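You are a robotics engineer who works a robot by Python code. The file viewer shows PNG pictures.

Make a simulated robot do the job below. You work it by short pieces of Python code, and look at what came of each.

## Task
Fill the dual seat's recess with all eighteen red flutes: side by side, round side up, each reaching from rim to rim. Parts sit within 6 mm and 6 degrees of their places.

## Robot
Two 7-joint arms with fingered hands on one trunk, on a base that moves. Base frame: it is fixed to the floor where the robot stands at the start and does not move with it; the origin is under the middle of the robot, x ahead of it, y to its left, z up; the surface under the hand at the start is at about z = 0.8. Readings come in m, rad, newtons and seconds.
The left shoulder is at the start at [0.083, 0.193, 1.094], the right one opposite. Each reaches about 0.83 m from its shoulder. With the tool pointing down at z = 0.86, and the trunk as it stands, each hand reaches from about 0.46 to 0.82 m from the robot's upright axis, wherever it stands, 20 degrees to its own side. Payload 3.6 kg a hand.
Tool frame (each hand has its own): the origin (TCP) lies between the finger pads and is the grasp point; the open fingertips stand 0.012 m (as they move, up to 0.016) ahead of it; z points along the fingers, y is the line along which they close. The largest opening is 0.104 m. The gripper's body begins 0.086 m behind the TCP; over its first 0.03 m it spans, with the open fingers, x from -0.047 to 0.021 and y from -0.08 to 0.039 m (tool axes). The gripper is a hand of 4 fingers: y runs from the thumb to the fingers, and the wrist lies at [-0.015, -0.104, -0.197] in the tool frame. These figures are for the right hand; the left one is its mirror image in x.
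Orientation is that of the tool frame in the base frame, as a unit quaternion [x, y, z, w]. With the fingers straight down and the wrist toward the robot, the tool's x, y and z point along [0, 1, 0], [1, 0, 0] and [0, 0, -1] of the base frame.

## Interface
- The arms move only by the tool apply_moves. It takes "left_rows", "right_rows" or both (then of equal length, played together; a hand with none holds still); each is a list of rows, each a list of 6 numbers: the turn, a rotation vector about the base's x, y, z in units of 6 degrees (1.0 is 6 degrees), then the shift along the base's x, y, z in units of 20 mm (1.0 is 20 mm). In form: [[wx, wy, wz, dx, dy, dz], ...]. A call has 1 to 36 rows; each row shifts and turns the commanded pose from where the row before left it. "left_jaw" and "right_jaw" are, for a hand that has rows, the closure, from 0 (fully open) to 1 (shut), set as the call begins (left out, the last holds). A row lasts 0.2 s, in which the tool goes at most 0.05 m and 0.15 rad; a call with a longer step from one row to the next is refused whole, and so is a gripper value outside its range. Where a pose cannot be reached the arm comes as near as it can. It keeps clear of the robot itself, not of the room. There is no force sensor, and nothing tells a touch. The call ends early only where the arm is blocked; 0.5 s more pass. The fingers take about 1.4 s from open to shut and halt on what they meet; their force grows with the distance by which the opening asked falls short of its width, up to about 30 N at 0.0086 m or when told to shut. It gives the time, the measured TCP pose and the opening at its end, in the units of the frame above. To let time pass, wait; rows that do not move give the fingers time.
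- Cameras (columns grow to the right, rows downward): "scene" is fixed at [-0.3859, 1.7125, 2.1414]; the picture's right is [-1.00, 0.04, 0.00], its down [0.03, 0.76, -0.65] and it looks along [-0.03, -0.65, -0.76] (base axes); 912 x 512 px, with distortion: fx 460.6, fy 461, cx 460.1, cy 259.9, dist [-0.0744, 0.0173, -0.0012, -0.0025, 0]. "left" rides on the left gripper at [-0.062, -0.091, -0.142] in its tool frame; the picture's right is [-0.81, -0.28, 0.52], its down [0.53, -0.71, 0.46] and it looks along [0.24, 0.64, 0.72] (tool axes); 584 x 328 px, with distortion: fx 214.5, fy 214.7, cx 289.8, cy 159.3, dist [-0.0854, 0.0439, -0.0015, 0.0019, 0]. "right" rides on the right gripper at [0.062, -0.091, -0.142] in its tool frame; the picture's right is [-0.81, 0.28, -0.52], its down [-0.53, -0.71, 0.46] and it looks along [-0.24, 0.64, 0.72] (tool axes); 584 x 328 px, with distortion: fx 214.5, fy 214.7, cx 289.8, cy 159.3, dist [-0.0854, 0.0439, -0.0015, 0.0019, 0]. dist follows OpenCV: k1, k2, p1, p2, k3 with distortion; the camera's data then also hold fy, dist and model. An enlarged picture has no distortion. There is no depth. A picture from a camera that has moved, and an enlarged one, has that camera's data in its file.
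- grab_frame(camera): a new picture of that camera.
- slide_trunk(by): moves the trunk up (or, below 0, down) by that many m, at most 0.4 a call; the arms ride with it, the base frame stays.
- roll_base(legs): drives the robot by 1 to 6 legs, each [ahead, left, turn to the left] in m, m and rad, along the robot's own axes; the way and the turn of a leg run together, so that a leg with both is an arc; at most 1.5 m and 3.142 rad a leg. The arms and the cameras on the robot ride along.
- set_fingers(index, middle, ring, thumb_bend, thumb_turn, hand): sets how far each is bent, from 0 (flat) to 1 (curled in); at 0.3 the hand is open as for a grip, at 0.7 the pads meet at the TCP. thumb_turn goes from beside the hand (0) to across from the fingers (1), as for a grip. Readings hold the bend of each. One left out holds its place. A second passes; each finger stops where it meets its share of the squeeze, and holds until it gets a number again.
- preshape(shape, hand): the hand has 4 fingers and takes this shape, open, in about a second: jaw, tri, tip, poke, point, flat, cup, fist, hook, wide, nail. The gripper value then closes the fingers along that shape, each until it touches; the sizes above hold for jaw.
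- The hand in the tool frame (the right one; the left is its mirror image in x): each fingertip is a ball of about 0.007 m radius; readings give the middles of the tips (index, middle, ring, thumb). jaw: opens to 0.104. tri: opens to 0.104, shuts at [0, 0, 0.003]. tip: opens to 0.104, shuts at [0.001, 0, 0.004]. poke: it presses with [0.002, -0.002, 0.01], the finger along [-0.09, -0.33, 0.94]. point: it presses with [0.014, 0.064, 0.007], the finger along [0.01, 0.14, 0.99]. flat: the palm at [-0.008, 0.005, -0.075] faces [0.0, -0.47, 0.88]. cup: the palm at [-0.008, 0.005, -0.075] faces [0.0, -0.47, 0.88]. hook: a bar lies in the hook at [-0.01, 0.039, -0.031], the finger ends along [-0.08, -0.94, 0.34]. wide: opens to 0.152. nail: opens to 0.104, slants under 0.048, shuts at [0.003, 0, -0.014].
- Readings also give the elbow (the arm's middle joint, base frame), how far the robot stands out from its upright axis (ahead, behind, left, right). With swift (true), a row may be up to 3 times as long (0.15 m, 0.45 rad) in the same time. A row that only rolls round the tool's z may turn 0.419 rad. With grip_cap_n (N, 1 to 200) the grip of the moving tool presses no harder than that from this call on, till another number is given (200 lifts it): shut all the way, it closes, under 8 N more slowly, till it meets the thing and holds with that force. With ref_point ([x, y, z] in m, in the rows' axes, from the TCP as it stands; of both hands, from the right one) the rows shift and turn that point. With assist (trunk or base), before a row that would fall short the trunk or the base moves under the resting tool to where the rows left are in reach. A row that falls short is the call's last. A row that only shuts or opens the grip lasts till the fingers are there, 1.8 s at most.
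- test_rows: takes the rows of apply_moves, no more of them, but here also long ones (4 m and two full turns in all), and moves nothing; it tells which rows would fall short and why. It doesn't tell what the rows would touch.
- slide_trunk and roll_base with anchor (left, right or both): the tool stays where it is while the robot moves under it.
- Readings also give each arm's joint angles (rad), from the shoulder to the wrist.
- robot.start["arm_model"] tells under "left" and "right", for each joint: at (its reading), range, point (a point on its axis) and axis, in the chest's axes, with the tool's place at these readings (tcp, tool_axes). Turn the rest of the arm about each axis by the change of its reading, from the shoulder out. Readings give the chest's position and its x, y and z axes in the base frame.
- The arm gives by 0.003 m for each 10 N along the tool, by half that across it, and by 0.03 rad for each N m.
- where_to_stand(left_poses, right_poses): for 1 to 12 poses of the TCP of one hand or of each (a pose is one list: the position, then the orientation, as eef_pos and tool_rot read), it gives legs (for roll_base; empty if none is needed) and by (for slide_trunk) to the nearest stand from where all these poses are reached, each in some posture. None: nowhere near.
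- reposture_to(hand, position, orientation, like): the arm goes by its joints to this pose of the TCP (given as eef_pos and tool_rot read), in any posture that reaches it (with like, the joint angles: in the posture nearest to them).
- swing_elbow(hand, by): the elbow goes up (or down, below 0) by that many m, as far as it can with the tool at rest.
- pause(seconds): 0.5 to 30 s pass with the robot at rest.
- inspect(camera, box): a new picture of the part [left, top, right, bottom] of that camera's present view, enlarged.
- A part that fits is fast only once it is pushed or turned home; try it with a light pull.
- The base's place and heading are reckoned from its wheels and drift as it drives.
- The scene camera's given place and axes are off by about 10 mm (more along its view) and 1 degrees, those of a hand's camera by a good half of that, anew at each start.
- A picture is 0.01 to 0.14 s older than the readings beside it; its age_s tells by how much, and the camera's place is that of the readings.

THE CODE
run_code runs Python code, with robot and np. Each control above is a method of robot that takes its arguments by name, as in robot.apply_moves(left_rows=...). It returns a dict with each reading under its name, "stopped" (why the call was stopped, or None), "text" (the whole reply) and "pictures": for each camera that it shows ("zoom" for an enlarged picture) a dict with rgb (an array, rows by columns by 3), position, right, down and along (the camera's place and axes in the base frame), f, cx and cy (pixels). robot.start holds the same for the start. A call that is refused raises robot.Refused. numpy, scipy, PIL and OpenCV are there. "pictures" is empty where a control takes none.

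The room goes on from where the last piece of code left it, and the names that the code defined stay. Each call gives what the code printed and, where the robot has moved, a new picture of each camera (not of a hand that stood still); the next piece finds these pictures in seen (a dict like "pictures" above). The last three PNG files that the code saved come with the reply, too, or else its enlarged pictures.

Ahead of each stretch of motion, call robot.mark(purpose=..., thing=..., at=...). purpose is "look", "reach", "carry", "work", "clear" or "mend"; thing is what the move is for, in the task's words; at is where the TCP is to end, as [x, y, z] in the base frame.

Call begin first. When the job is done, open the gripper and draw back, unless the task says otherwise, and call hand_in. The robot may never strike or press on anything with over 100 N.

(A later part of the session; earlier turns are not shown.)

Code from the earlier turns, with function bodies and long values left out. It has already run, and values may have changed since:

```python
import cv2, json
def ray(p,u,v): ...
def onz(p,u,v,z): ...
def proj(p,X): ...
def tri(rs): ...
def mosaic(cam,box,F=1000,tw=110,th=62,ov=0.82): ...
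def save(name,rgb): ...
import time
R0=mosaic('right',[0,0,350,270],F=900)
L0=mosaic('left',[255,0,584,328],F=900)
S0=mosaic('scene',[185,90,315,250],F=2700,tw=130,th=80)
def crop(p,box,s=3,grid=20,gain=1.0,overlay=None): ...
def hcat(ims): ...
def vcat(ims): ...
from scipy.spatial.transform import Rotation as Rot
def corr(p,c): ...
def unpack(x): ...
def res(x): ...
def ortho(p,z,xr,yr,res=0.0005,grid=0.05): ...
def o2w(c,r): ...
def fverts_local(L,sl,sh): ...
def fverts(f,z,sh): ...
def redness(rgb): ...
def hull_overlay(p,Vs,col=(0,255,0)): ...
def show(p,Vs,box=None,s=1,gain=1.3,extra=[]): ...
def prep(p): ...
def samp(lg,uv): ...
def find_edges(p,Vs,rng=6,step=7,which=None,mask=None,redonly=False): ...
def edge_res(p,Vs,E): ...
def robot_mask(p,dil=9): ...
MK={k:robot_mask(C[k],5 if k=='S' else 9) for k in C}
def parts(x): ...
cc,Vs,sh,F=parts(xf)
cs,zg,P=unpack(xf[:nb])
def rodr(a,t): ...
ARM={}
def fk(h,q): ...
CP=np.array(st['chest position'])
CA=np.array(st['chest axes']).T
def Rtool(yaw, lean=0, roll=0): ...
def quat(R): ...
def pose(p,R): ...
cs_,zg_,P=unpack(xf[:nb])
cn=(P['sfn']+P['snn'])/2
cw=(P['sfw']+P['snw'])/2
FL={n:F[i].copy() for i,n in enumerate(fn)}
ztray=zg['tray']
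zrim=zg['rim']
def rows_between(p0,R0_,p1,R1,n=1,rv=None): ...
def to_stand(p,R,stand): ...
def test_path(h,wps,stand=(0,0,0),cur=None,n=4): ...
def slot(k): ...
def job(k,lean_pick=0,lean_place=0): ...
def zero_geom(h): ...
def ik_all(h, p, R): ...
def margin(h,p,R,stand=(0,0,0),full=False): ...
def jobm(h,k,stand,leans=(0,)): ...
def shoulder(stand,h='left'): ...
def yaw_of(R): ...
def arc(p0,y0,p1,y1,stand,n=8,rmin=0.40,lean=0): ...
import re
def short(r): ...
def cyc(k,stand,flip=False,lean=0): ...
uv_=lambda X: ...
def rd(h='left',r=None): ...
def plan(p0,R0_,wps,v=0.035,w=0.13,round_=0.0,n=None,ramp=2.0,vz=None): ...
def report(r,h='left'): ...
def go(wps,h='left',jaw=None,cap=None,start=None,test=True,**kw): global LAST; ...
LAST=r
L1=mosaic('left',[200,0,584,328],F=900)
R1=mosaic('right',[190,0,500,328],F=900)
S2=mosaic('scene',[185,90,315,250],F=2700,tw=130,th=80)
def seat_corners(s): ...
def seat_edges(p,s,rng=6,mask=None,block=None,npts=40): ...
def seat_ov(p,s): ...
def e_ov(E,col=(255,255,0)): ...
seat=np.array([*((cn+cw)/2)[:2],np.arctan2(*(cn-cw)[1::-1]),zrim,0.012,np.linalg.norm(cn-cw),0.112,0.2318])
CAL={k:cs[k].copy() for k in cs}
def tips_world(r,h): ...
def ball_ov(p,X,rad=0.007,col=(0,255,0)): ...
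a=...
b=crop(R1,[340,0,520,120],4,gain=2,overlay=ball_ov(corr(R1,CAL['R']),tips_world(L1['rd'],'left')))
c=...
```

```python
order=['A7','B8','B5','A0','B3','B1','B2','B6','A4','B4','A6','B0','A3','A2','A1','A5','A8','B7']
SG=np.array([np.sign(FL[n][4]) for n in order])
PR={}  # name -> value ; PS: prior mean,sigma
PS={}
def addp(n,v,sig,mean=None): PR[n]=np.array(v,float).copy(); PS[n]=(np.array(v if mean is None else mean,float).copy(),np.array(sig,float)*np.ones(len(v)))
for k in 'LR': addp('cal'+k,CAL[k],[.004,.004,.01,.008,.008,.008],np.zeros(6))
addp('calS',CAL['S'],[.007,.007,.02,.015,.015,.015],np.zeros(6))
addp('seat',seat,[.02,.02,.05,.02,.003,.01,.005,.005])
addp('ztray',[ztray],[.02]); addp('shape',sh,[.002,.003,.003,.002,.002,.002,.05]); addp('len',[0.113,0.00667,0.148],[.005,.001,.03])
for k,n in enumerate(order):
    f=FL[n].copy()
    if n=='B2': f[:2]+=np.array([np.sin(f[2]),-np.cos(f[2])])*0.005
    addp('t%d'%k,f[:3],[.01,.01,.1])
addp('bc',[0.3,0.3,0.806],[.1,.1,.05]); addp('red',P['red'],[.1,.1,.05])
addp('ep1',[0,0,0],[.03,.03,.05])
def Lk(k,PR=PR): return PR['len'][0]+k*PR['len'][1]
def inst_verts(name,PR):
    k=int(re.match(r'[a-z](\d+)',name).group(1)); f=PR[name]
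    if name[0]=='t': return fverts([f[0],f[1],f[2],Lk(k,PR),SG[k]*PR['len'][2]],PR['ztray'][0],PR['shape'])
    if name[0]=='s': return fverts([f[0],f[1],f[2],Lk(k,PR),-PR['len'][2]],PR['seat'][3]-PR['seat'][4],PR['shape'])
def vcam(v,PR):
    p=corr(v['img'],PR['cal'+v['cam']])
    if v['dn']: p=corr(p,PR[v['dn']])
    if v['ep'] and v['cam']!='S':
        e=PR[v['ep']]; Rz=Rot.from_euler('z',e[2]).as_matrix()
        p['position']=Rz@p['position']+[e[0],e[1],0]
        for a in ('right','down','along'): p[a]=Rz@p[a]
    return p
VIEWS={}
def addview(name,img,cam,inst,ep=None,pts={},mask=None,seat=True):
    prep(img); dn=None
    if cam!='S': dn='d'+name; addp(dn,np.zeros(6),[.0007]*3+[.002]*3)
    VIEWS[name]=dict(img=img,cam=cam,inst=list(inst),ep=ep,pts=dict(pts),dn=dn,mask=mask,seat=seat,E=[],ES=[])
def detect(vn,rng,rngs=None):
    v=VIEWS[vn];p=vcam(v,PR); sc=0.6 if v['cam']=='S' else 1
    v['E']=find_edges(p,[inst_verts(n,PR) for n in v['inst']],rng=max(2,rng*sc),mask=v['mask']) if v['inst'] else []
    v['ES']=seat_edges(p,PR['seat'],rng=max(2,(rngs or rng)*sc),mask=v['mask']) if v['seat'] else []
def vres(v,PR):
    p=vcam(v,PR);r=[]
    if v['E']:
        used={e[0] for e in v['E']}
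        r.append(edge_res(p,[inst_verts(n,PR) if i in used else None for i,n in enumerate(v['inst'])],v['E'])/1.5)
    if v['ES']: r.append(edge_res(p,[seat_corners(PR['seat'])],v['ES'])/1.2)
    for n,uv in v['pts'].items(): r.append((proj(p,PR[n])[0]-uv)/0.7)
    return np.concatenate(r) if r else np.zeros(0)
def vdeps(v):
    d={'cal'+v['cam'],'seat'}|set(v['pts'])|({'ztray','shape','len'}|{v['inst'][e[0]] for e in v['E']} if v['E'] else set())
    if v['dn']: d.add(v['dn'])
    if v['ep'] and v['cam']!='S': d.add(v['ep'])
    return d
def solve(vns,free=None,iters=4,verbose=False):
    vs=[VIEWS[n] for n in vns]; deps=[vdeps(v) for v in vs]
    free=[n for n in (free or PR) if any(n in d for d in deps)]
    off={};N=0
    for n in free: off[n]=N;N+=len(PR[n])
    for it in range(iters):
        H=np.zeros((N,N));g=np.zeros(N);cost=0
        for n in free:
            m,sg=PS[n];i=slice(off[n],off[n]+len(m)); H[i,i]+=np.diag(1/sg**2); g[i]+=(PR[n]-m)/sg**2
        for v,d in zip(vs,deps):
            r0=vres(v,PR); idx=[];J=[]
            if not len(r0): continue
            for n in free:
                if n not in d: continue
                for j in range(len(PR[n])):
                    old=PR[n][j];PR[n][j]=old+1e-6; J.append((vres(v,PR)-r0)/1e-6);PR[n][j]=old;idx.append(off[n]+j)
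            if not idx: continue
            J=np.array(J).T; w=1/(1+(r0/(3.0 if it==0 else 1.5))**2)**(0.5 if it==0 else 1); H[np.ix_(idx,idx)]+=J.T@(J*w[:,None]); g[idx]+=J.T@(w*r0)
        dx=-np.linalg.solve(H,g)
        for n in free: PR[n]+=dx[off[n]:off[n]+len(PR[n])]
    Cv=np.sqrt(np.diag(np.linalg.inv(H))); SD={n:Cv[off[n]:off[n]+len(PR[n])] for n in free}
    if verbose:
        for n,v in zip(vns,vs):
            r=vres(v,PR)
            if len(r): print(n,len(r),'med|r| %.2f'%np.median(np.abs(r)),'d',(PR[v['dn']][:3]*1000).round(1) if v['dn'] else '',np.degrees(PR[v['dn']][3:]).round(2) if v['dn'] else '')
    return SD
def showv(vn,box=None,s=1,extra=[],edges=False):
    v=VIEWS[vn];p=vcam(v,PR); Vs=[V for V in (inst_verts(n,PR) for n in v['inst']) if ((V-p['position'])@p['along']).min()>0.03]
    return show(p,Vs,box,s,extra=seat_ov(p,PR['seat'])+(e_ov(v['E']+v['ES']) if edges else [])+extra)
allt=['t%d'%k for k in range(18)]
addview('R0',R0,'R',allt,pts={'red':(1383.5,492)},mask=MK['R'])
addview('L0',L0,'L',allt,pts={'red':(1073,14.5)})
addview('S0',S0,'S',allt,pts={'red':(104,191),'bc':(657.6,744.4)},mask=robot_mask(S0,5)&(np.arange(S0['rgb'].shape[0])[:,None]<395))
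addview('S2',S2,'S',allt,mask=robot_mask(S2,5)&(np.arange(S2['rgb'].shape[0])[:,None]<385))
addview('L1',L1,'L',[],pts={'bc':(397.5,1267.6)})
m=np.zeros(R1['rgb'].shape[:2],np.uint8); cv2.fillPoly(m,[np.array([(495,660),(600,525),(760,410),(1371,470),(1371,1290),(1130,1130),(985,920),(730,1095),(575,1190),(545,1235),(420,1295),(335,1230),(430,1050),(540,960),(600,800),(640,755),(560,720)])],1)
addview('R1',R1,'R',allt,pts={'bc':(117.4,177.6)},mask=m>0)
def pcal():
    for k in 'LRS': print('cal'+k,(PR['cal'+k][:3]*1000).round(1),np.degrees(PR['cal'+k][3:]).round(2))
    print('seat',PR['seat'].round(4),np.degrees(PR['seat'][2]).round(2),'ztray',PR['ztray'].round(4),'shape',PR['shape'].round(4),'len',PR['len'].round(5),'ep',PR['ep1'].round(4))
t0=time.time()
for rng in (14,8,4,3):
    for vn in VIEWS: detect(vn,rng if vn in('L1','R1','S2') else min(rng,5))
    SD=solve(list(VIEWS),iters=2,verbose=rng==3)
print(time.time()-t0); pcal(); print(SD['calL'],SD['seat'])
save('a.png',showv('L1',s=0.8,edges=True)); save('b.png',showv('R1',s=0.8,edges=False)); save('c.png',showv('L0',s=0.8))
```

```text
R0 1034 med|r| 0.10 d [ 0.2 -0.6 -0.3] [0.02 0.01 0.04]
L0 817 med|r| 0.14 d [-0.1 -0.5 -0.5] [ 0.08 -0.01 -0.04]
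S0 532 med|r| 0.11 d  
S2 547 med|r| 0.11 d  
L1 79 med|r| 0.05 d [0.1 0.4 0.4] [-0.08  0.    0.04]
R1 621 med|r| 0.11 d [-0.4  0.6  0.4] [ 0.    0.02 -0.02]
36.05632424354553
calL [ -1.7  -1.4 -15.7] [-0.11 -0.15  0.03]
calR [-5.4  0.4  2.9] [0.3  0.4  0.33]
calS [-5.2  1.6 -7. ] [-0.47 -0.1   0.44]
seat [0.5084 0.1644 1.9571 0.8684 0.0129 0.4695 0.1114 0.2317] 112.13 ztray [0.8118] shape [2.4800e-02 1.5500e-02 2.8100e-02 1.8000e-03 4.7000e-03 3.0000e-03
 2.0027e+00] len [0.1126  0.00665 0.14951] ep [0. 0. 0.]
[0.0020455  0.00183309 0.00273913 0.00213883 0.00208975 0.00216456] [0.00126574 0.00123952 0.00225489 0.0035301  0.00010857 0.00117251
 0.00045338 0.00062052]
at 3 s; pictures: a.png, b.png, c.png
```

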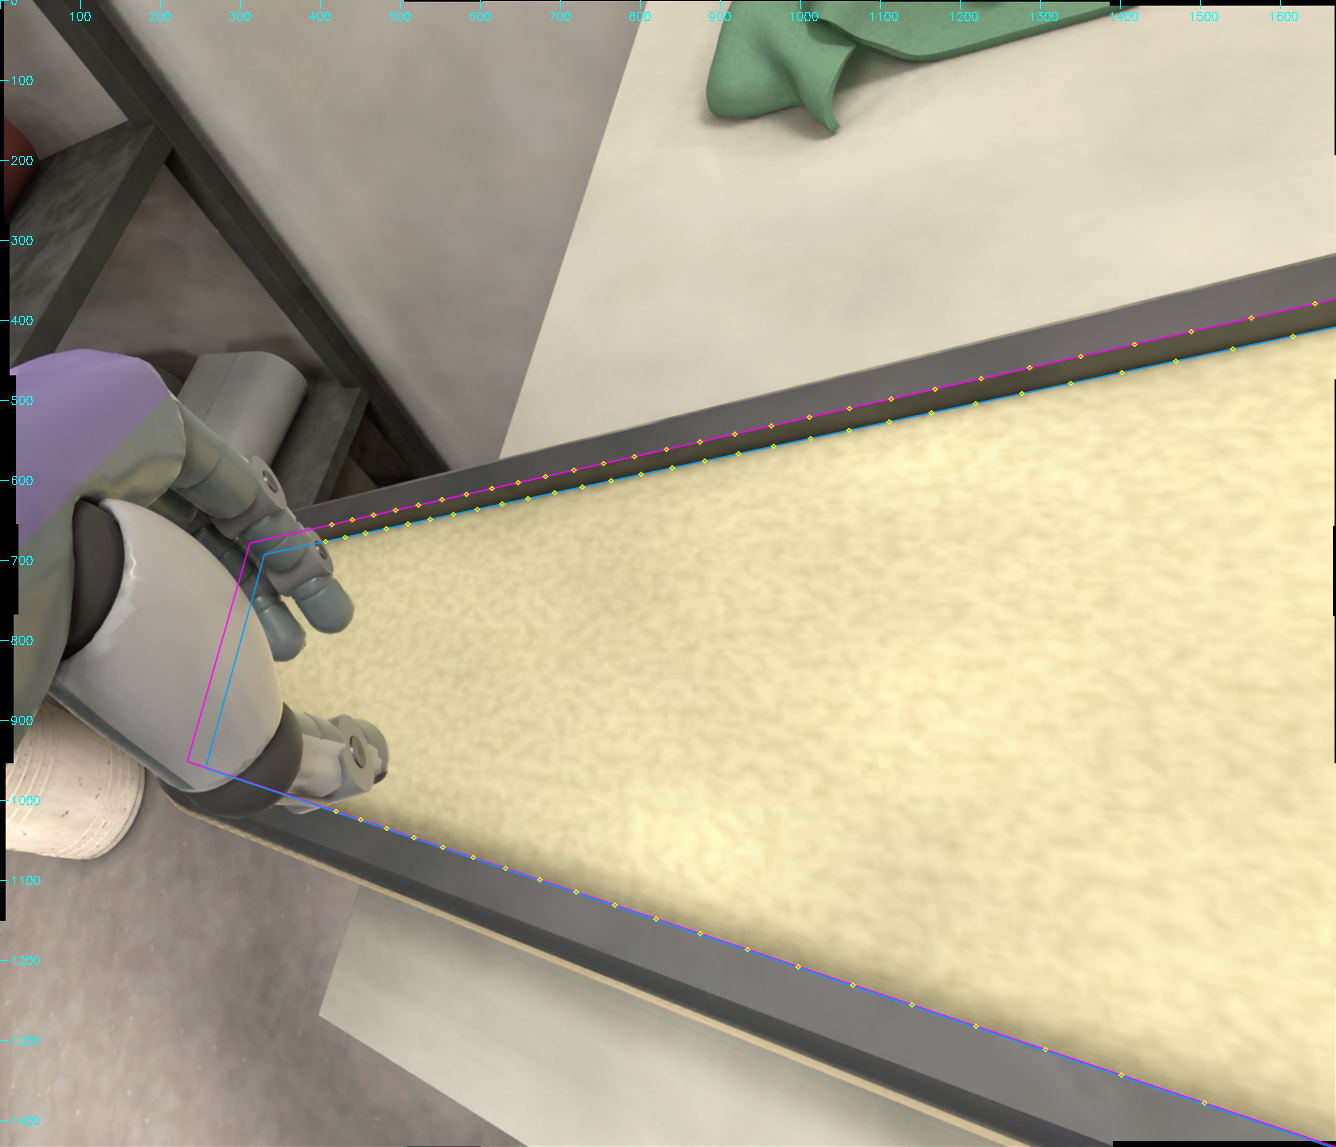

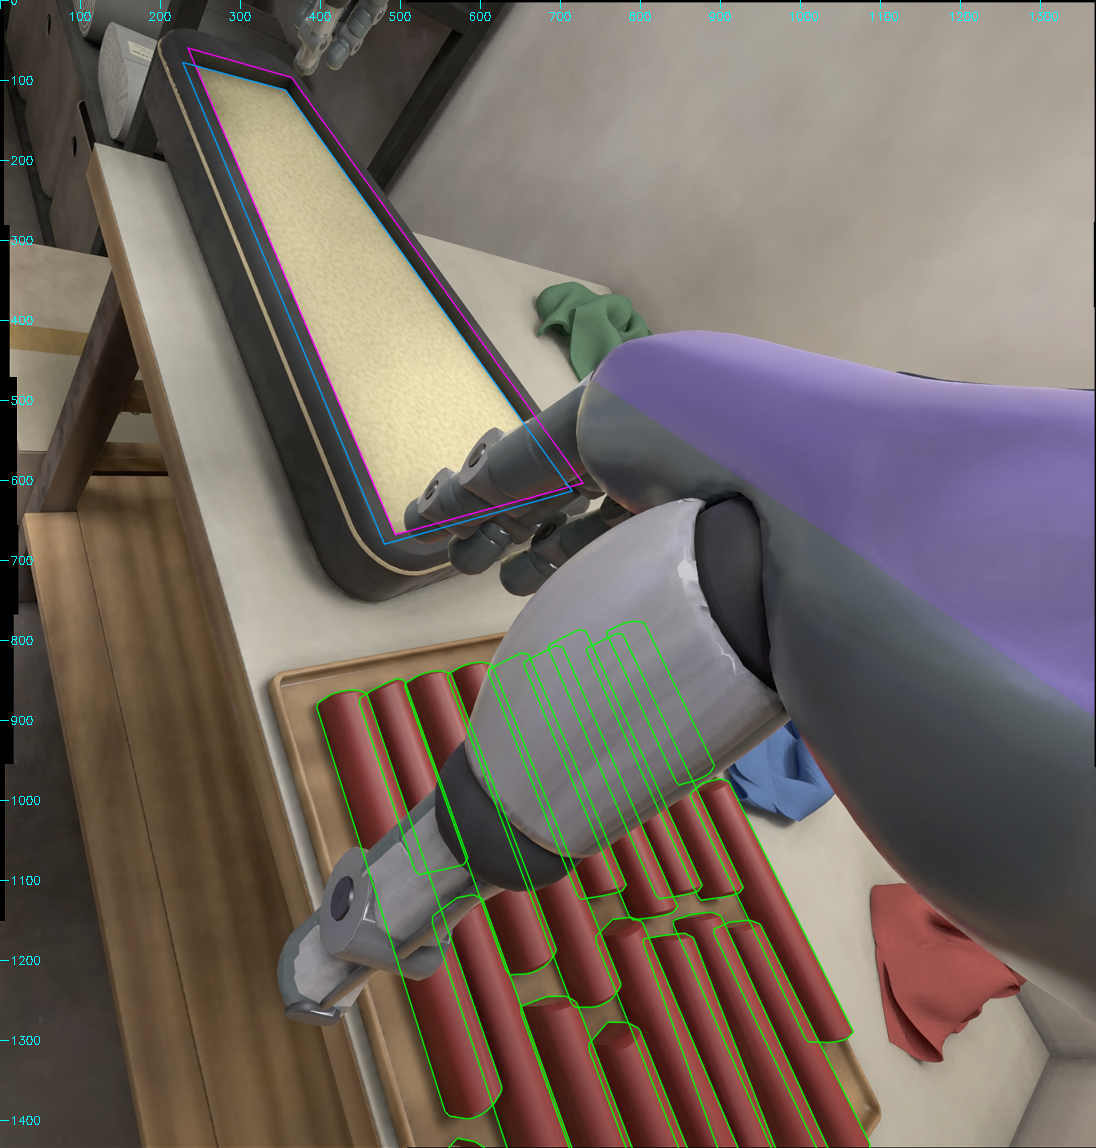

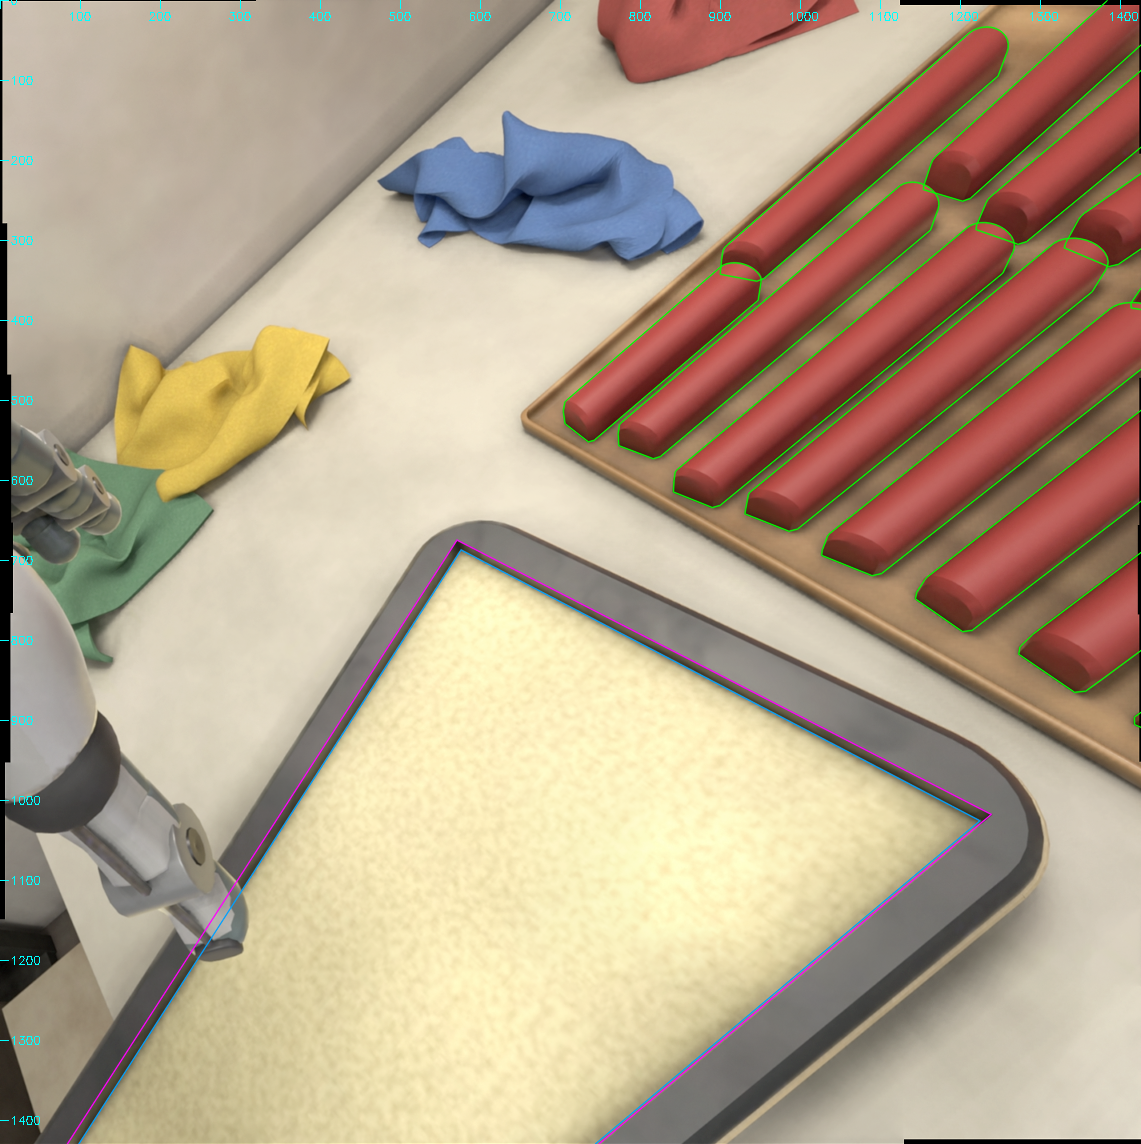

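```python
pL1=vcam(VIEWS['L1'],PR);pR1=vcam(VIEWS['R1'],PR);pS2=vcam(VIEWS['S2'],PR)
tp,tR=rd('left',L1['rd'])
T=lambda X:(((np.array(X)-tp)@tR)*1000).round(1)
for n,a,b in [('index DIP',(400.5,687),(446,57.5)),('index PIP',(337,602),(474.5,17.5)),('thumb IP',(446,939),(403.5,55.5)),('index tip',(413,762),(420,75)),('thumb nail',(477,970),(378,88))]:
    X,e=tri([ray(pL1,*a),ray(pR1,*b)]); print(n,T(X),np.round(e,4))
print(L1['rd']['left_fingertips'])
def onplane(p,u,v,x,tp,tR):
    o,d=ray(p,u,v);o=(o-tp)@tR;d=d@tR; return ((o+d*(x-o[0])/d[0])*1000).round(1)
print('ring DIP/PIP from scene',onplane(pS2,409,575,.035,tp,tR),onplane(pS2,385,555,.038,tp,tR))
tp2,tR2=rd('right',R1['rd'])
print('right open: DIP',onplane(pR1,539,611,.0135,tp2,tR2),'PIP',onplane(pR1,596,568,.015,tp2,tR2),'thumb IP',onplane(pR1,427,1123,.009,tp2,tR2),'tip',onplane(pR1,535,649,.006,tp2,tR2))
z=robot.inspect(camera='scene',box=[215,150,265,200])
```

```text
index DIP [-18.1  26.5 -16.4] [0.0002 0.0002]
index PIP [-20.4  32.9 -40.8] [0.0003 0.0003]
thumb IP [-12.  -33.4 -23.2] [0.0003 0.0003]
index tip [-10.5  18.5  -2.1] [0.0007 0.0007]
thumb nail [ -6.4 -30.4   0.2] [0.0002 0.0002]
[[-0.006, 0.0199, 0.0044], [0.0104, 0.0207, 0.0034], [0.0271, 0.0216, -0.0003], [0.0, -0.0223, 0.0035]]
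ring DIP/PIP from scene [ 35.   33.4 -22.3] [ 38.   43.7 -48. ]
right open: DIP [ 13.5  53.9 -15.6] PIP [ 15.   46.5 -38.6] thumb IP [  9.  -52.9 -21. ] tip [ 6.  57.2 -2.9]
at 3 s; pictures: 272_zoom.png
```

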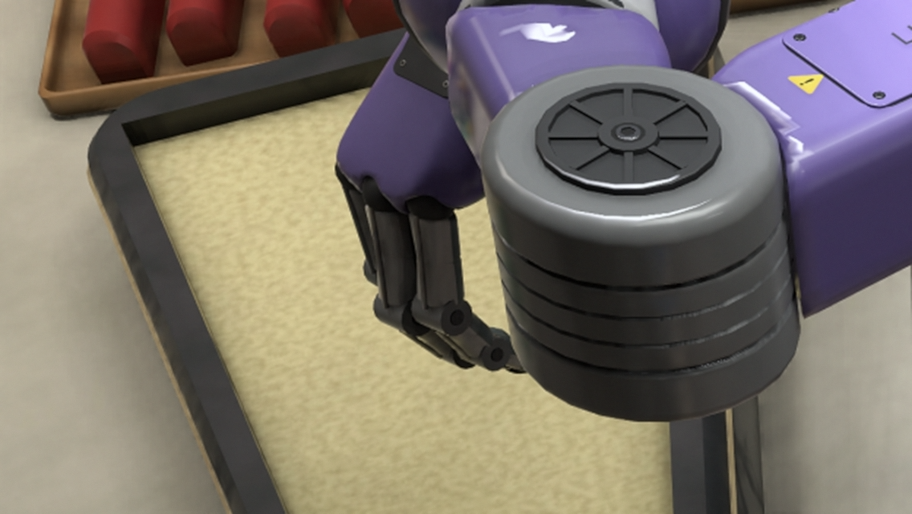

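```python
print('bench z',PR['bc'])
# fingertip constraints: pixel of the visible tip centre vs the read tip centre
TIPS={'L1':[(0,(412,762)),(1,(353,797))],'R1':[(0,(534,650)),(1,(589,690)),(2,(653,716))]}
_vres0=vres
def vres(v,PR):
    r=_vres0(v,PR)
    if v.get('tips'):
        p=corr(v['img'],PR['cal'+v['cam']]); X=v['tipsw']
        r=np.r_[r,np.concatenate([(proj(p,X[i])[0]-uv)/7 for i,uv in v['tips']])]
    return r
for n,h in (('L1','left'),('R1','right')):
    VIEWS[n]['tips']=TIPS[n]; VIEWS[n]['tipsw']=tips_world(VIEWS[n]['img']['rd'],h)
SD=solve(list(VIEWS),iters=3,verbose=True); pcal(); print('bench z',PR['bc'],SD['calL'])
for n in TIPS: print(n,(vres(VIEWS[n],PR)[-2*len(TIPS[n]):]*7).round(1))
pL1=vcam(VIEWS['L1'],PR);pR1=vcam(VIEWS['R1'],PR)
for n,a,b in [('index DIP',(400.5,687),(446,57.5)),('index PIP',(337,602),(474.5,17.5)),('thumb IP',(446,939),(403.5,55.5)),('index tip',(413,762),(420,75))]:
    X,e=tri([ray(pL1,*a),ray(pR1,*b)]); print(n,T(X),np.round(e,4))
# arc leg: displacement is given along the robot's own axes while it turns
th=np.radians(-43); A=np.array([[np.sin(th),-(1-np.cos(th))],[1-np.cos(th),np.sin(th)]])/th
print(np.linalg.solve(A,[0.025,-0.13]))
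```

```text
bench z [0.30895555 0.27899768 0.80494982]
R0 1034 med|r| 0.10 d [ 0.3 -0.6 -0.4] [0.03 0.01 0.03]
L0 817 med|r| 0.14 d [ 0.2 -0.5 -0.6] [ 0.08  0.02 -0.04]
S0 532 med|r| 0.11 d  
S2 547 med|r| 0.10 d  
L1 83 med|r| 0.05 d [0.1 0.3 0.6] [-0.06 -0.    0.04]
R1 627 med|r| 0.10 d [-0.4  0.4  0.4] [ 0.02  0.03 -0.02]
calL [ -0.4   1.4 -12.9] [-0.18 -0.2  -0.04]
calR [-7.9  2.4  5.6] [0.34 0.35 0.26]
calS [-0.7  3.9 -4.6] [-0.47 -0.16  0.36]
seat [0.5073 0.1652 1.9589 0.8641 0.0129 0.4699 0.1115 0.2319] 112.23 ztray [0.8075] shape [2.4800e-02 1.5500e-02 2.8200e-02 1.8000e-03 4.7000e-03 3.0000e-03
 2.0019e+00] len [0.11269 0.00666 0.14945] ep [0. 0. 0.]
bench z [0.30746573 0.27940906 0.80057372] [0.00093613 0.00084367 0.00150427 0.00197569 0.00200999 0.00196625]
L1 [-4.   6.1 -5.3  2.9]
R1 [-1.3  1.  -0.2  3.2 -2.6  3.3]
index DIP [-16.7  26.3 -12.2] [0.0003 0.0003]
index PIP [-18.9  32.8 -36.5] [0.0003 0.0003]
thumb IP [-10.6 -33.7 -19. ] [0.0003 0.0003]
index tip [-9.1 18.3  2.1] [0.0006 0.0006]
[ 0.07259738 -0.11445906]
at 3 s; pictures: none, as the robot has not moved
```

```python
robot.mark(purpose='reach',thing='shortest red flute',at=[0.502,-0.241,0.957])
r=robot.roll_base(legs=[[0.0726,-0.1135,-0.747]]); LAST=r
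print(r['text'])
```

```text
time: 5.5
left_eef_pos: [0.5056, -0.236, 0.9593]
left_tool_rot: [0.628, 0.778, 0.0, -0.001]
left_opening: 0.0265
left_shape: jaw
left_bend: [0.6, 0.59, 0.59, 0.6, 1.0]
left_fingertips: [[-0.006, 0.0199, 0.0044], [0.0104, 0.0207, 0.0034], [0.0271, 0.0216, -0.0003], [0.0, -0.0223, 0.0035]]
left_joint angles: [2.382, 1.025, -1.592, 2.372, 1.274, -2.019, 2.182]
left_elbow: [0.525, 0.021, 1.1394]
right_eef_pos: [0.084, -0.5493, 1.0512]
right_tool_rot: [0.578, 0.816, 0.001, 0.0]
right_opening: 0.1036
right_shape: jaw
right_bend: [0.3, 0.3, 0.3, 0.3, 0.97]
right_fingertips: [[0.0061, 0.0583, 0.0027], [-0.0116, 0.0585, 0.0038], [-0.0275, 0.0591, 0.0], [0.0004, -0.0592, 0.002]]
right_joint angles: [1.431, 1.812, -0.386, 2.236, 2.318, -1.274, -0.508]
right_elbow: [-0.2733, -0.5298, 1.1594]
trunk travel left (down, up): [-0.327, 0.209]
robot x, y, heading: [0.026, -0.1245, -0.751]
stands out: [0.467, 0.279, 0.506, 0.571]
chest position: [0.0738, -0.1714, 1.1085]
chest axes: [[0.6154, -0.5717, -0.5426], [0.6806, 0.7327, 0.0], [0.3975, -0.3693, 0.84]]
at 6 s; pictures: scene, right, left
```

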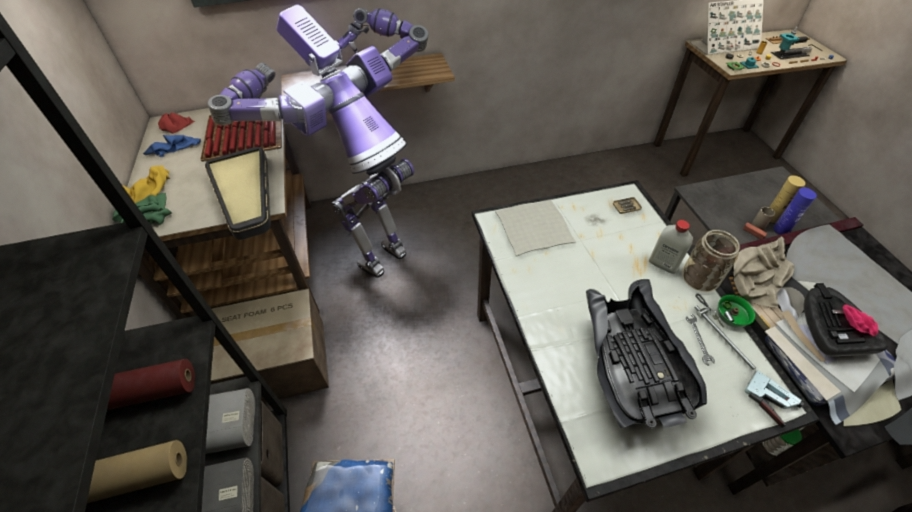

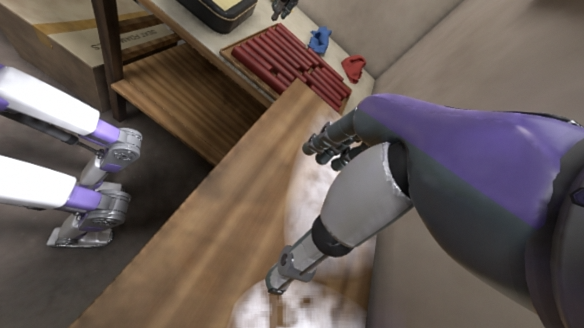

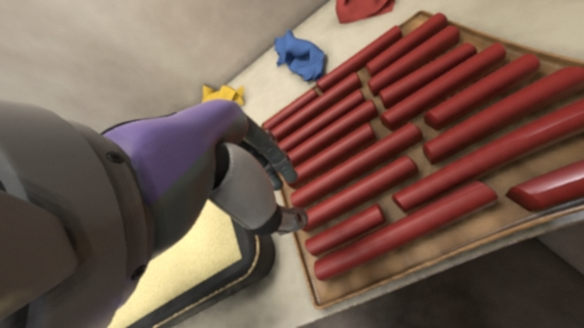

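```python
L2=mosaic('left',[100,0,584,328],F=900); L2['rd']=dict(LAST)
R2=mosaic('right',[170,0,380,120],F=1000); R2['rd']=dict(LAST)
HP=np.array([(-900,300),(0,450),(100,425),(190,440),(240,500),(330,555),(375,630),(425,680),(455,760),(430,805),(395,810),(385,835),(365,840),(365,875),(440,880),(500,920),(497,980),(460,1005),(380,1030),(300,1035),(200,990),(60,880),(20,960),(0,1100),(-200,1500),(-900,1500)],float)
HPn=(HP-[L1['cx'],L1['cy']])/L1['f']
def hand_mask(p):
    m=np.zeros(p['rgb'].shape[:2],np.uint8); cv2.fillPoly(m,[(HPn*p['f']+[p['cx'],p['cy']]).round().astype(np.int32)],1)
    return cv2.dilate(m,np.ones((9,9)))>0
for n in ('R0','L0','L1','R1'): VIEWS[n]['ep']='ep1'
PS['calS']=(np.zeros(6),np.array([.03,.03,.03,.03,.03,.03]))
addview('L2',L2,'L',allt,mask=hand_mask(L2))
save('a.png',showv('L2',s=0.7)); 
addview('R2',R2,'R',allt,mask=None); save('b.png',showv('R2',s=1.2))
```

```text
at 6 s; pictures: a.png, b.png
```

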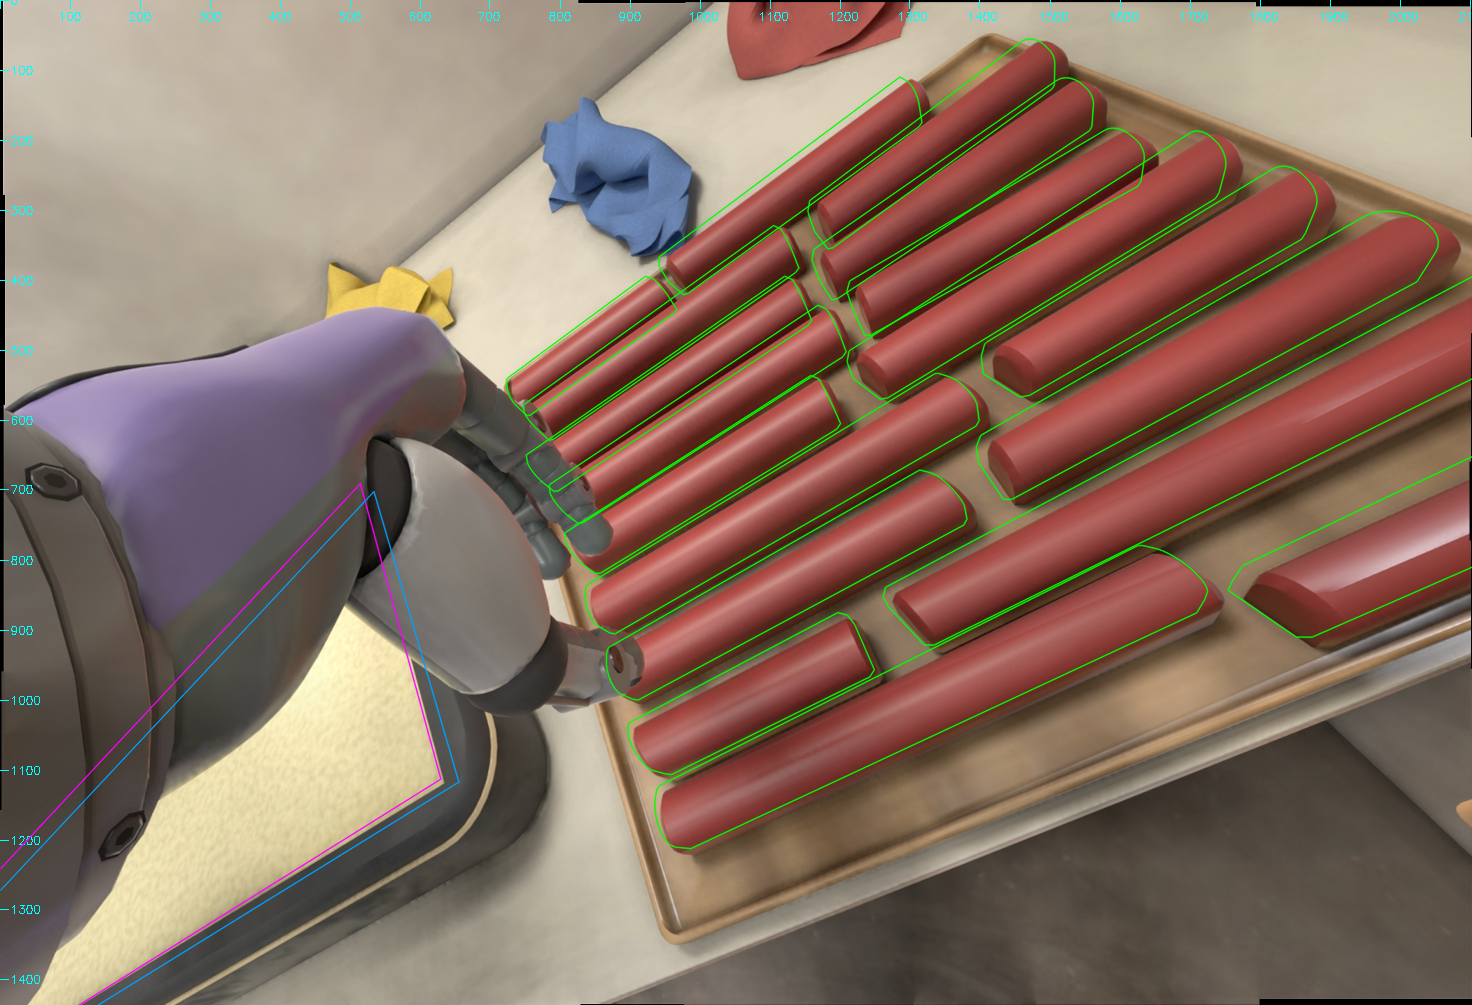

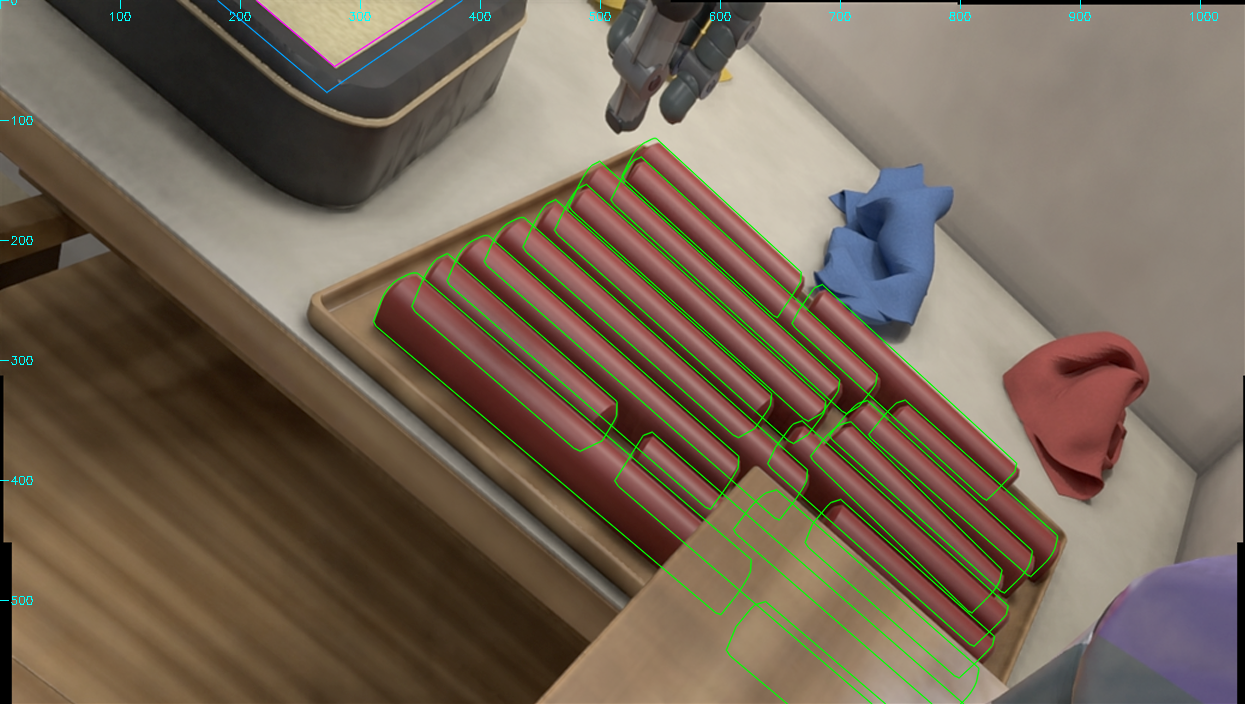

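```python
m=np.zeros(R2['rgb'].shape[:2],np.uint8); cv2.fillPoly(m,[np.array([(630,380),(850,565),(850,600),(430,600)])],1); VIEWS['R2']['mask']=m>0
def lock(vn,rngs=(25,14,8,4)):
    v=VIEWS[vn]; keep=PS[v['dn']]; PS[v['dn']]=(np.zeros(6),np.array([.008]*3+[.015]*3))
    for rng in rngs:
        detect(vn,rng); solve([vn],free=[v['dn']],iters=2)
    PS[v['dn']]=keep; detect(vn,3)
    print(vn,'lock',(PR[v['dn']][:3]*1000).round(1),np.degrees(PR[v['dn']][3:]).round(2),'med',np.median(np.abs(vres(v,PR))).round(2),len(vres(v,PR)))
lock('L2'); lock('R2',(6,4))
SD=solve(list(VIEWS),iters=4)
for vn in VIEWS: detect(vn,3)
SD=solve(list(VIEWS),iters=2,verbose=True); pcal(); print(SD['calL'],SD['ep1'],PR['bc'])
for k in range(18): print(k,order[k],uv_([*PR['t%d'%k][:2],0])[:2],np.degrees(PR['t%d'%k][2]).round(1))
save('a.png',showv('L2',s=0.7))
```

```text
L2 lock [-2.6 -1.1  2.3] [ 0.03 -0.14 -0.43] med 0.21 1448
R2 lock [ 2.5 -1.9  3.3] [ 0.14 -0.14 -0.32] med 0.13 464
R0 1032 med|r| 0.11 d [ 0.2 -0.7 -0.6] [ 0.04 -0.02  0.05]
L0 818 med|r| 0.15 d [-0.  -0.5 -0.7] [-0.02  0.01  0.02]
S0 529 med|r| 0.11 d  
S2 543 med|r| 0.11 d  
L1 84 med|r| 0.06 d [0.3 0.2 0.7] [-0.08 -0.01  0.05]
R1 626 med|r| 0.11 d [-0.4  0.4  0.2] [ 0.03  0.03 -0.01]
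L2 1427 med|r| 0.16 d [-0.1 -0.  -0. ] [ 0.13  0.01 -0.07]
R2 464 med|r| 0.12 d [-0.   0.1  0.4] [-0.02  0.01 -0.03]
calL [ -1.    1.7 -12. ] [-0.09 -0.2  -0.11]
calR [-8.   2.5  6.2] [0.35 0.34 0.23]
calS [-10.4   8.5 -11. ] [-0.48  0.09  0.64]
seat [0.5085 0.1639 1.9521 0.8632 0.0129 0.4707 0.1117 0.2324] 111.85 ztray [0.8063] shape [2.4900e-02 1.5700e-02 2.8300e-02 1.7000e-03 4.7000e-03 3.0000e-03
 2.0044e+00] len [0.11273 0.00667 0.14754] ep [-0.0003  0.001  -0.0069]
[0.00083848 0.00077748 0.0013608  0.00162253 0.00158177 0.00181268] [0.00103901 0.00114704 0.00162405] [0.30923186 0.27958894 0.79942944]
0 A7 [ 0.4399 -0.3399] 11.7
1 B8 [ 0.3879 -0.5765] 11.9
2 B5 [ 0.5182 -0.58  ] 11.5
3 A0 [ 0.717  -0.3444] 11.7
4 B3 [ 0.5945 -0.561 ] 6.5
5 B1 [ 0.68   -0.5844] 13.7
6 B2 [ 0.6385 -0.568 ] 11.7
7 B6 [ 0.4782 -0.563 ] 11.6
8 A4 [ 0.5598 -0.3675] 11.7
9 B4 [ 0.5584 -0.557 ] 11.6
10 A6 [ 0.4797 -0.3735] 11.6
11 B0 [ 0.7253 -0.5135] 12.0
12 A3 [ 0.5998 -0.3811] 11.6
13 A2 [ 0.635  -0.3756] 11.7
14 A1 [ 0.6798 -0.3883] 11.6
15 A5 [ 0.5197 -0.3905] 11.7
16 A8 [ 0.4089 -0.3937] 12.1
17 B7 [ 0.4385 -0.5297] 11.7
at 6 s; pictures: a.png
```

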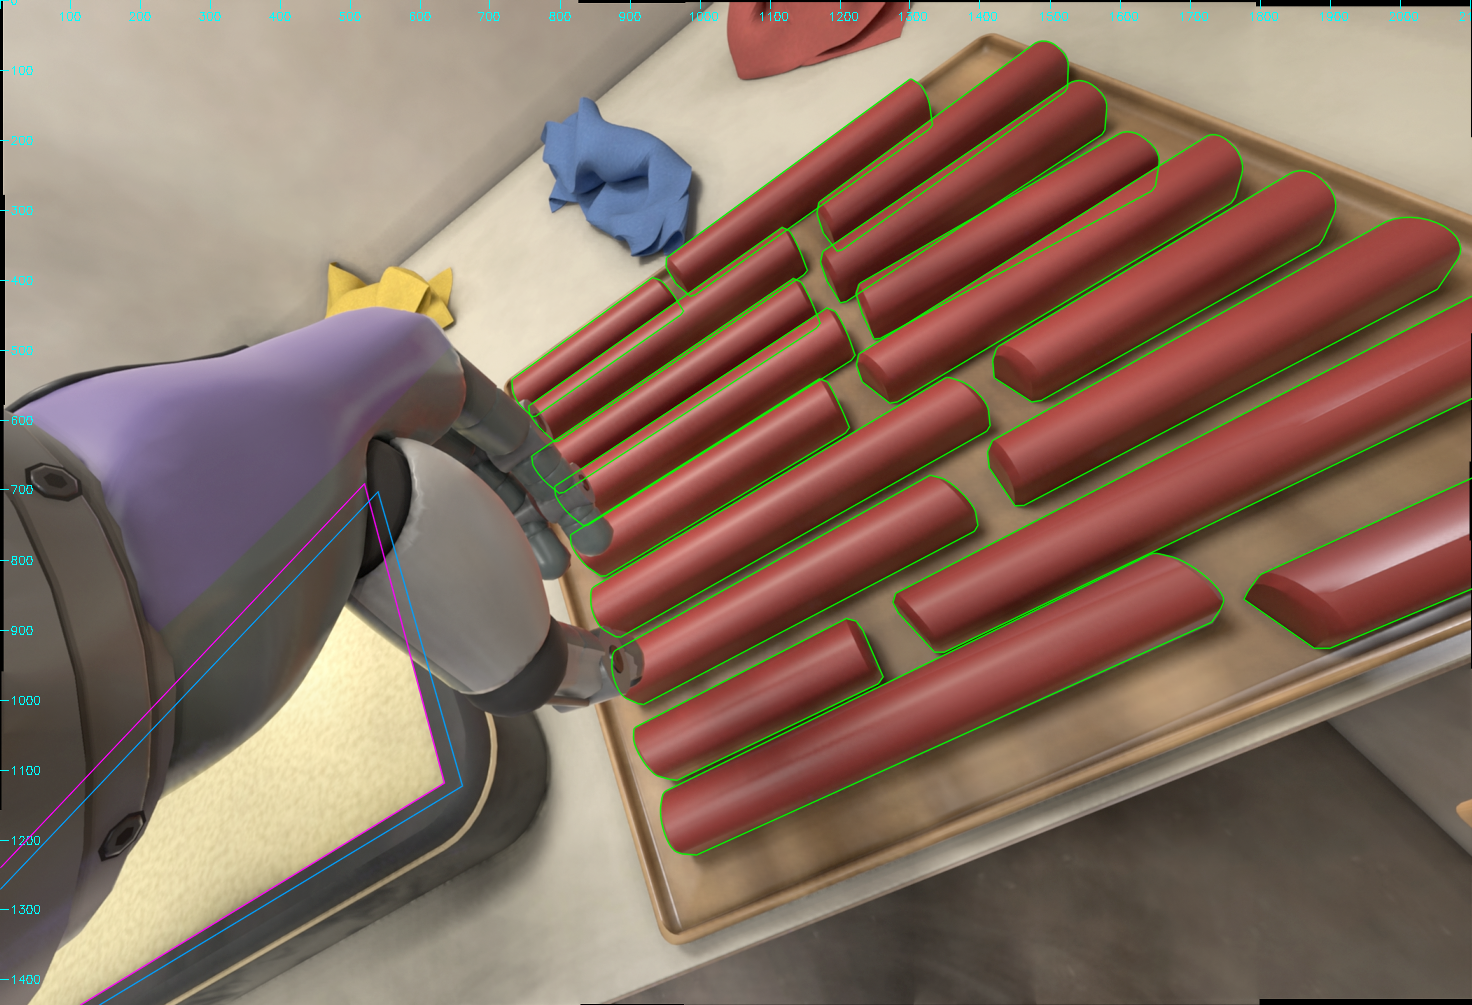

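```python
def upd():
    global CP,CA
    CP=np.array(LAST['chest position']);CA=np.array(LAST['chest axes']).T; U,_,Vt=np.linalg.svd(CA);CA=U@Vt
upd(); STAND=(0.026,-0.1245,-43.0)
def seat_axes():
    s=PR['seat']; a=np.array([np.cos(s[2]),np.sin(s[2]),0]); return a,np.array([a[1],-a[0],0])
def pitch():
    s=PR['seat']; return PR['len'][1]/((s[7]-s[6])/s[5])
def slot(k,d=0.0):
    s=PR['seat'];a,b=seat_axes(); return np.array([s[0],s[1],s[3]-s[4]])+a*((8.5-k)*pitch()-d)
print('pitch',pitch(),'ends',(PR['seat'][5]-18*pitch())/2,'clear',[(PR['seat'][6]+PR['seat'][7])/2+(k-8.5)*PR['len'][1]-Lk(k) for k in (0,17)])
def scan(p,R,h='left'):
    Q,EL=ik_all(h,p,R); rg=ARM[h]['rng']; m=np.minimum(Q-rg[:,0],rg[:,1]-Q)
    for i in np.where((m.min(1)>-0.05)&(Q[:,5]<0))[0]: print(Q[i].round(2),EL[i].round(3),m[i].min().round(2))
f=PR['t0']; scan(np.array([f[0],f[1],0.829]),Rtool(11.7)); print()
for roll in (-22,0,22):
    R=Rtool(-68.15,0,roll); print(roll,R[:,1].round(2),margin('left',slot(0)+[0,0,.023],R,full=True))
    R=Rtool(111.85,0,roll); print(roll,R[:,1].round(2),[round(margin('left',slot(k)+[0,0,.023],R),2) for k in (3,4,5,6,7)])
    R=Rtool(-68.15,0,roll); print(roll,[round(margin('left',slot(k)+[0,0,.023],R),2) for k in (1,2,8,12,17)])
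```

```text
pitch 0.026029482944328296 ends 0.0010698444029025034 clear [np.float64(0.002597661282271277), np.float64(0.002597661282271291)]
[ 0.78 -0.39  0.09  2.37 -0.91 -1.83  0.27] [ 0.201 -0.187  0.821] 0.01
[ 0.77 -0.32  0.05  2.37 -0.87 -1.9   0.33] [ 0.216 -0.171  0.812] 0.09
[ 0.77 -0.24  0.01  2.37 -0.82 -1.96  0.38] [ 0.232 -0.156  0.806] 0.05
[ 0.77 -0.16 -0.03  2.37 -0.77 -2.02  0.45] [ 0.248 -0.14   0.802] -0.01
[ 1.68  0.99 -1.34  2.37  0.75 -2.04  2.14] [0.514 0.018 1.016] -0.03
[ 1.82  1.   -1.49  2.37  0.8  -1.98  2.21] [0.52  0.015 1.038] 0.03
[ 1.96  1.   -1.66  2.37  0.85 -1.92  2.27] [0.524 0.011 1.06 ] 0.09
[ 2.1   0.99 -1.81  2.37  0.89 -1.85  2.33] [0.527 0.005 1.083] 0.15
[ 2.24  0.96 -1.96  2.37  0.93 -1.79  2.38] [ 5.280e-01 -1.000e-03  1.105e+00] 0.15
[ 2.36  0.93 -2.1   2.37  0.97 -1.72  2.43] [ 0.527 -0.009  1.127] 0.15
[ 2.46  0.89 -2.22  2.37  1.   -1.65  2.47] [ 0.526 -0.018  1.148] 0.15
[ 2.55  0.84 -2.33  2.37  1.03 -1.58  2.52] [ 0.522 -0.028  1.168] 0.15
[ 2.63  0.78 -2.43  2.37  1.05 -1.51  2.56] [ 0.517 -0.039  1.188] 0.14
[ 2.7   0.72 -2.51  2.37  1.08 -1.43  2.6 ] [ 0.511 -0.052  1.207] 0.06
[ 2.75  0.65 -2.58  2.37  1.1  -1.36  2.64] [ 0.503 -0.065  1.224] -0.02
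[-1.18  2.14  1.49  2.37  0.85 -1.92  2.27] [0.524 0.011 1.06 ] -0.03
[-1.04  2.15  1.33  2.37  0.89 -1.85  2.33] [0.527 0.005 1.083] 0.11
[-0.91  2.18  1.18  2.37  0.93 -1.79  2.38] [ 5.280e-01 -1.000e-03  1.105e+00] 0.15
[-0.79  2.21  1.04  2.37  0.97 -1.72  2.43] [ 0.527 -0.009  1.127] 0.15
[-0.68  2.25  0.92  2.37  1.   -1.65  2.47] [ 0.526 -0.018  1.148] 0.15
[-0.59  2.31  0.81  2.37  1.03 -1.58  2.52] [ 0.522 -0.028  1.168] 0.15
[-0.51  2.36  0.72  2.37  1.05 -1.51  2.56] [ 0.517 -0.039  1.188] 0.15
[-0.45  2.42  0.63  2.37  1.08 -1.43  2.6 ] [ 0.511 -0.052  1.207] 0.14
[-0.39  2.49  0.56  2.37  1.1  -1.36  2.64] [ 0.503 -0.065  1.224] 0.08
[-0.34  2.55  0.49  2.37  1.11 -1.29  2.68] [ 0.494 -0.078  1.241] 0.01

-22 [ 0.35 -0.86  0.37] (np.float64(-0.07143555096124965), array([-0.89906774,  0.97919666,  0.86112235,  0.28384354,  2.92300984,
       -2.07856555, -2.24441834]), array([0.28960535, 0.26122812, 1.06357684]))
-22 [-0.35  0.86  0.37] [np.float64(0.4), np.float64(0.39), np.float64(0.38), np.float64(0.38), np.float64(0.4)]
-22 [np.float64(0.13), np.float64(0.23), np.float64(0.43), np.float64(0.43), np.float64(0.5)]
0 [ 0.37 -0.93  0.  ] (np.float64(0.24949259506133803), array([-0.9024274 ,  0.65249866,  1.54579326,  1.06731915,  2.11355118,
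       -1.73779202, -1.80983819]), array([0.193878  , 0.26993831, 1.07511874]))
0 [-0.37  0.93  0.  ] [np.float64(0.43), np.float64(0.4), np.float64(0.38), np.float64(0.36), np.float64(0.35)]
0 [np.float64(0.29), np.float64(0.32), np.float64(0.47), np.float64(0.5), np.float64(0.48)]
22 [ 0.35 -0.86 -0.37] (np.float64(0.29881258942323763), array([ 0.5943326 ,  2.20941732, -2.04042016,  1.45141258, -2.52635593,
       -1.09713636, -2.70315741]), array([0.38604825, 0.16437631, 1.26255891]))
22 [-0.35  0.86 -0.37] [np.float64(0.58), np.float64(0.52), np.float64(0.48), np.float64(0.43), np.float64(0.4)]
22 [np.float64(0.3), np.float64(0.3), np.float64(0.39), np.float64(0.47), np.float64(0.54)]
at 6 s; pictures: none, as the robot has not moved
```

```python
def tool_true(vn):
    v=VIEWS[vn]; a=corr(v['img'],PR['cal'+v['cam']]); b=vcam(v,PR)
    A=np.stack([a['right'],a['down'],a['along']],1);B=np.stack([b['right'],b['down'],b['along']],1)
    p,R=rd('left',v['img']['rd']); U,_,Vt=np.linalg.svd(R);R=U@Vt
    D=B@A.T; return b['position']+D@(p-a['position']),D@R
TZ=0.0038
def gpose(k,u=0.0,zt=0.019,x=0.0,flip=False,lean=0,roll=0):
    f=PR['t%d'%k]; y=np.degrees(f[2])-(180 if flip else 0); R=Rtool(y,lean,roll); R0_=Rtool(y)
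    c=np.array([f[0],f[1],PR['ztray'][0]+zt])+R0_[:,1]*u+R0_[:,0]*x
    return c-R@np.array([0.003,-0.0005,TZ]),R
NV=[3]
def look(inst,box=(150,0,584,328),free=(),rngs=(14,8,4),F=900,show_=True,s=0.7):
    vn='L%d'%NV[0];NV[0]+=1
    im=mosaic('left',list(box),F=F); im['rd']=dict(LAST)
    addview(vn,im,'L',inst,mask=hand_mask(im)); v=VIEWS[vn]
    keep=PS[v['dn']]; PS[v['dn']]=(np.zeros(6),np.array([.002]*3+[.005]*3))
    for rng in rngs+(3,):
        detect(vn,rng); SD=solve([vn],free=[v['dn']]+list(free),iters=2)
    PS[v['dn']]=keep
    p,R=tool_true(vn);p0,R0_=rd('left')
    print(vn,'n',len(vres(v,PR)),'med',np.median(np.abs(vres(v,PR))).round(2),'true-read mm',((p-p0)*1000).round(1),'deg',np.degrees(Rot.from_matrix(R@R0_.T).as_rotvec()).round(2),'sd',(SD[v['dn']][:3]*1000).round(1))
    if show_: save('a.png',showv(vn,s=s))
    return vn
robot.mark(purpose='reach',thing='shortest red flute',at=[float(a) for a in gpose(0)[0]])
tg=gpose(0,u=0.0045,zt=0.055)
r=go([tg],v=0.025)
vn=look(allt)
p,R=tool_true(vn); print('true-target',((p-tg[0])*1000).round(1),np.degrees(Rot.from_matrix(R@tg[1].T).as_rotvec()).round(2))
```

```text
t 7.2 stopped None left [ 0.5072 -0.2433  0.8644] yaw 11.61 z [-0.004 -0.002 -1.   ] open 0.0265 q [2.356, 0.977, -1.95, 2.37, 1.047, -1.796, 2.327] chest [0.0739, -0.1708, 1.1086]
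  err mm [ 0.3 -1.2 -0.7] deg [-0.11  0.23 -0.09] rows 6
L3 n 1185 med 0.22 true-read mm [-0.4 -1.2  0.2] deg [-0.08 -0.08 -0.08] sd [0.1 0.1 0.1]
true-target [-0.2 -2.4 -0.5] [-0.19  0.15 -0.16]
at 7 s; pictures: scene, left, a.png
```

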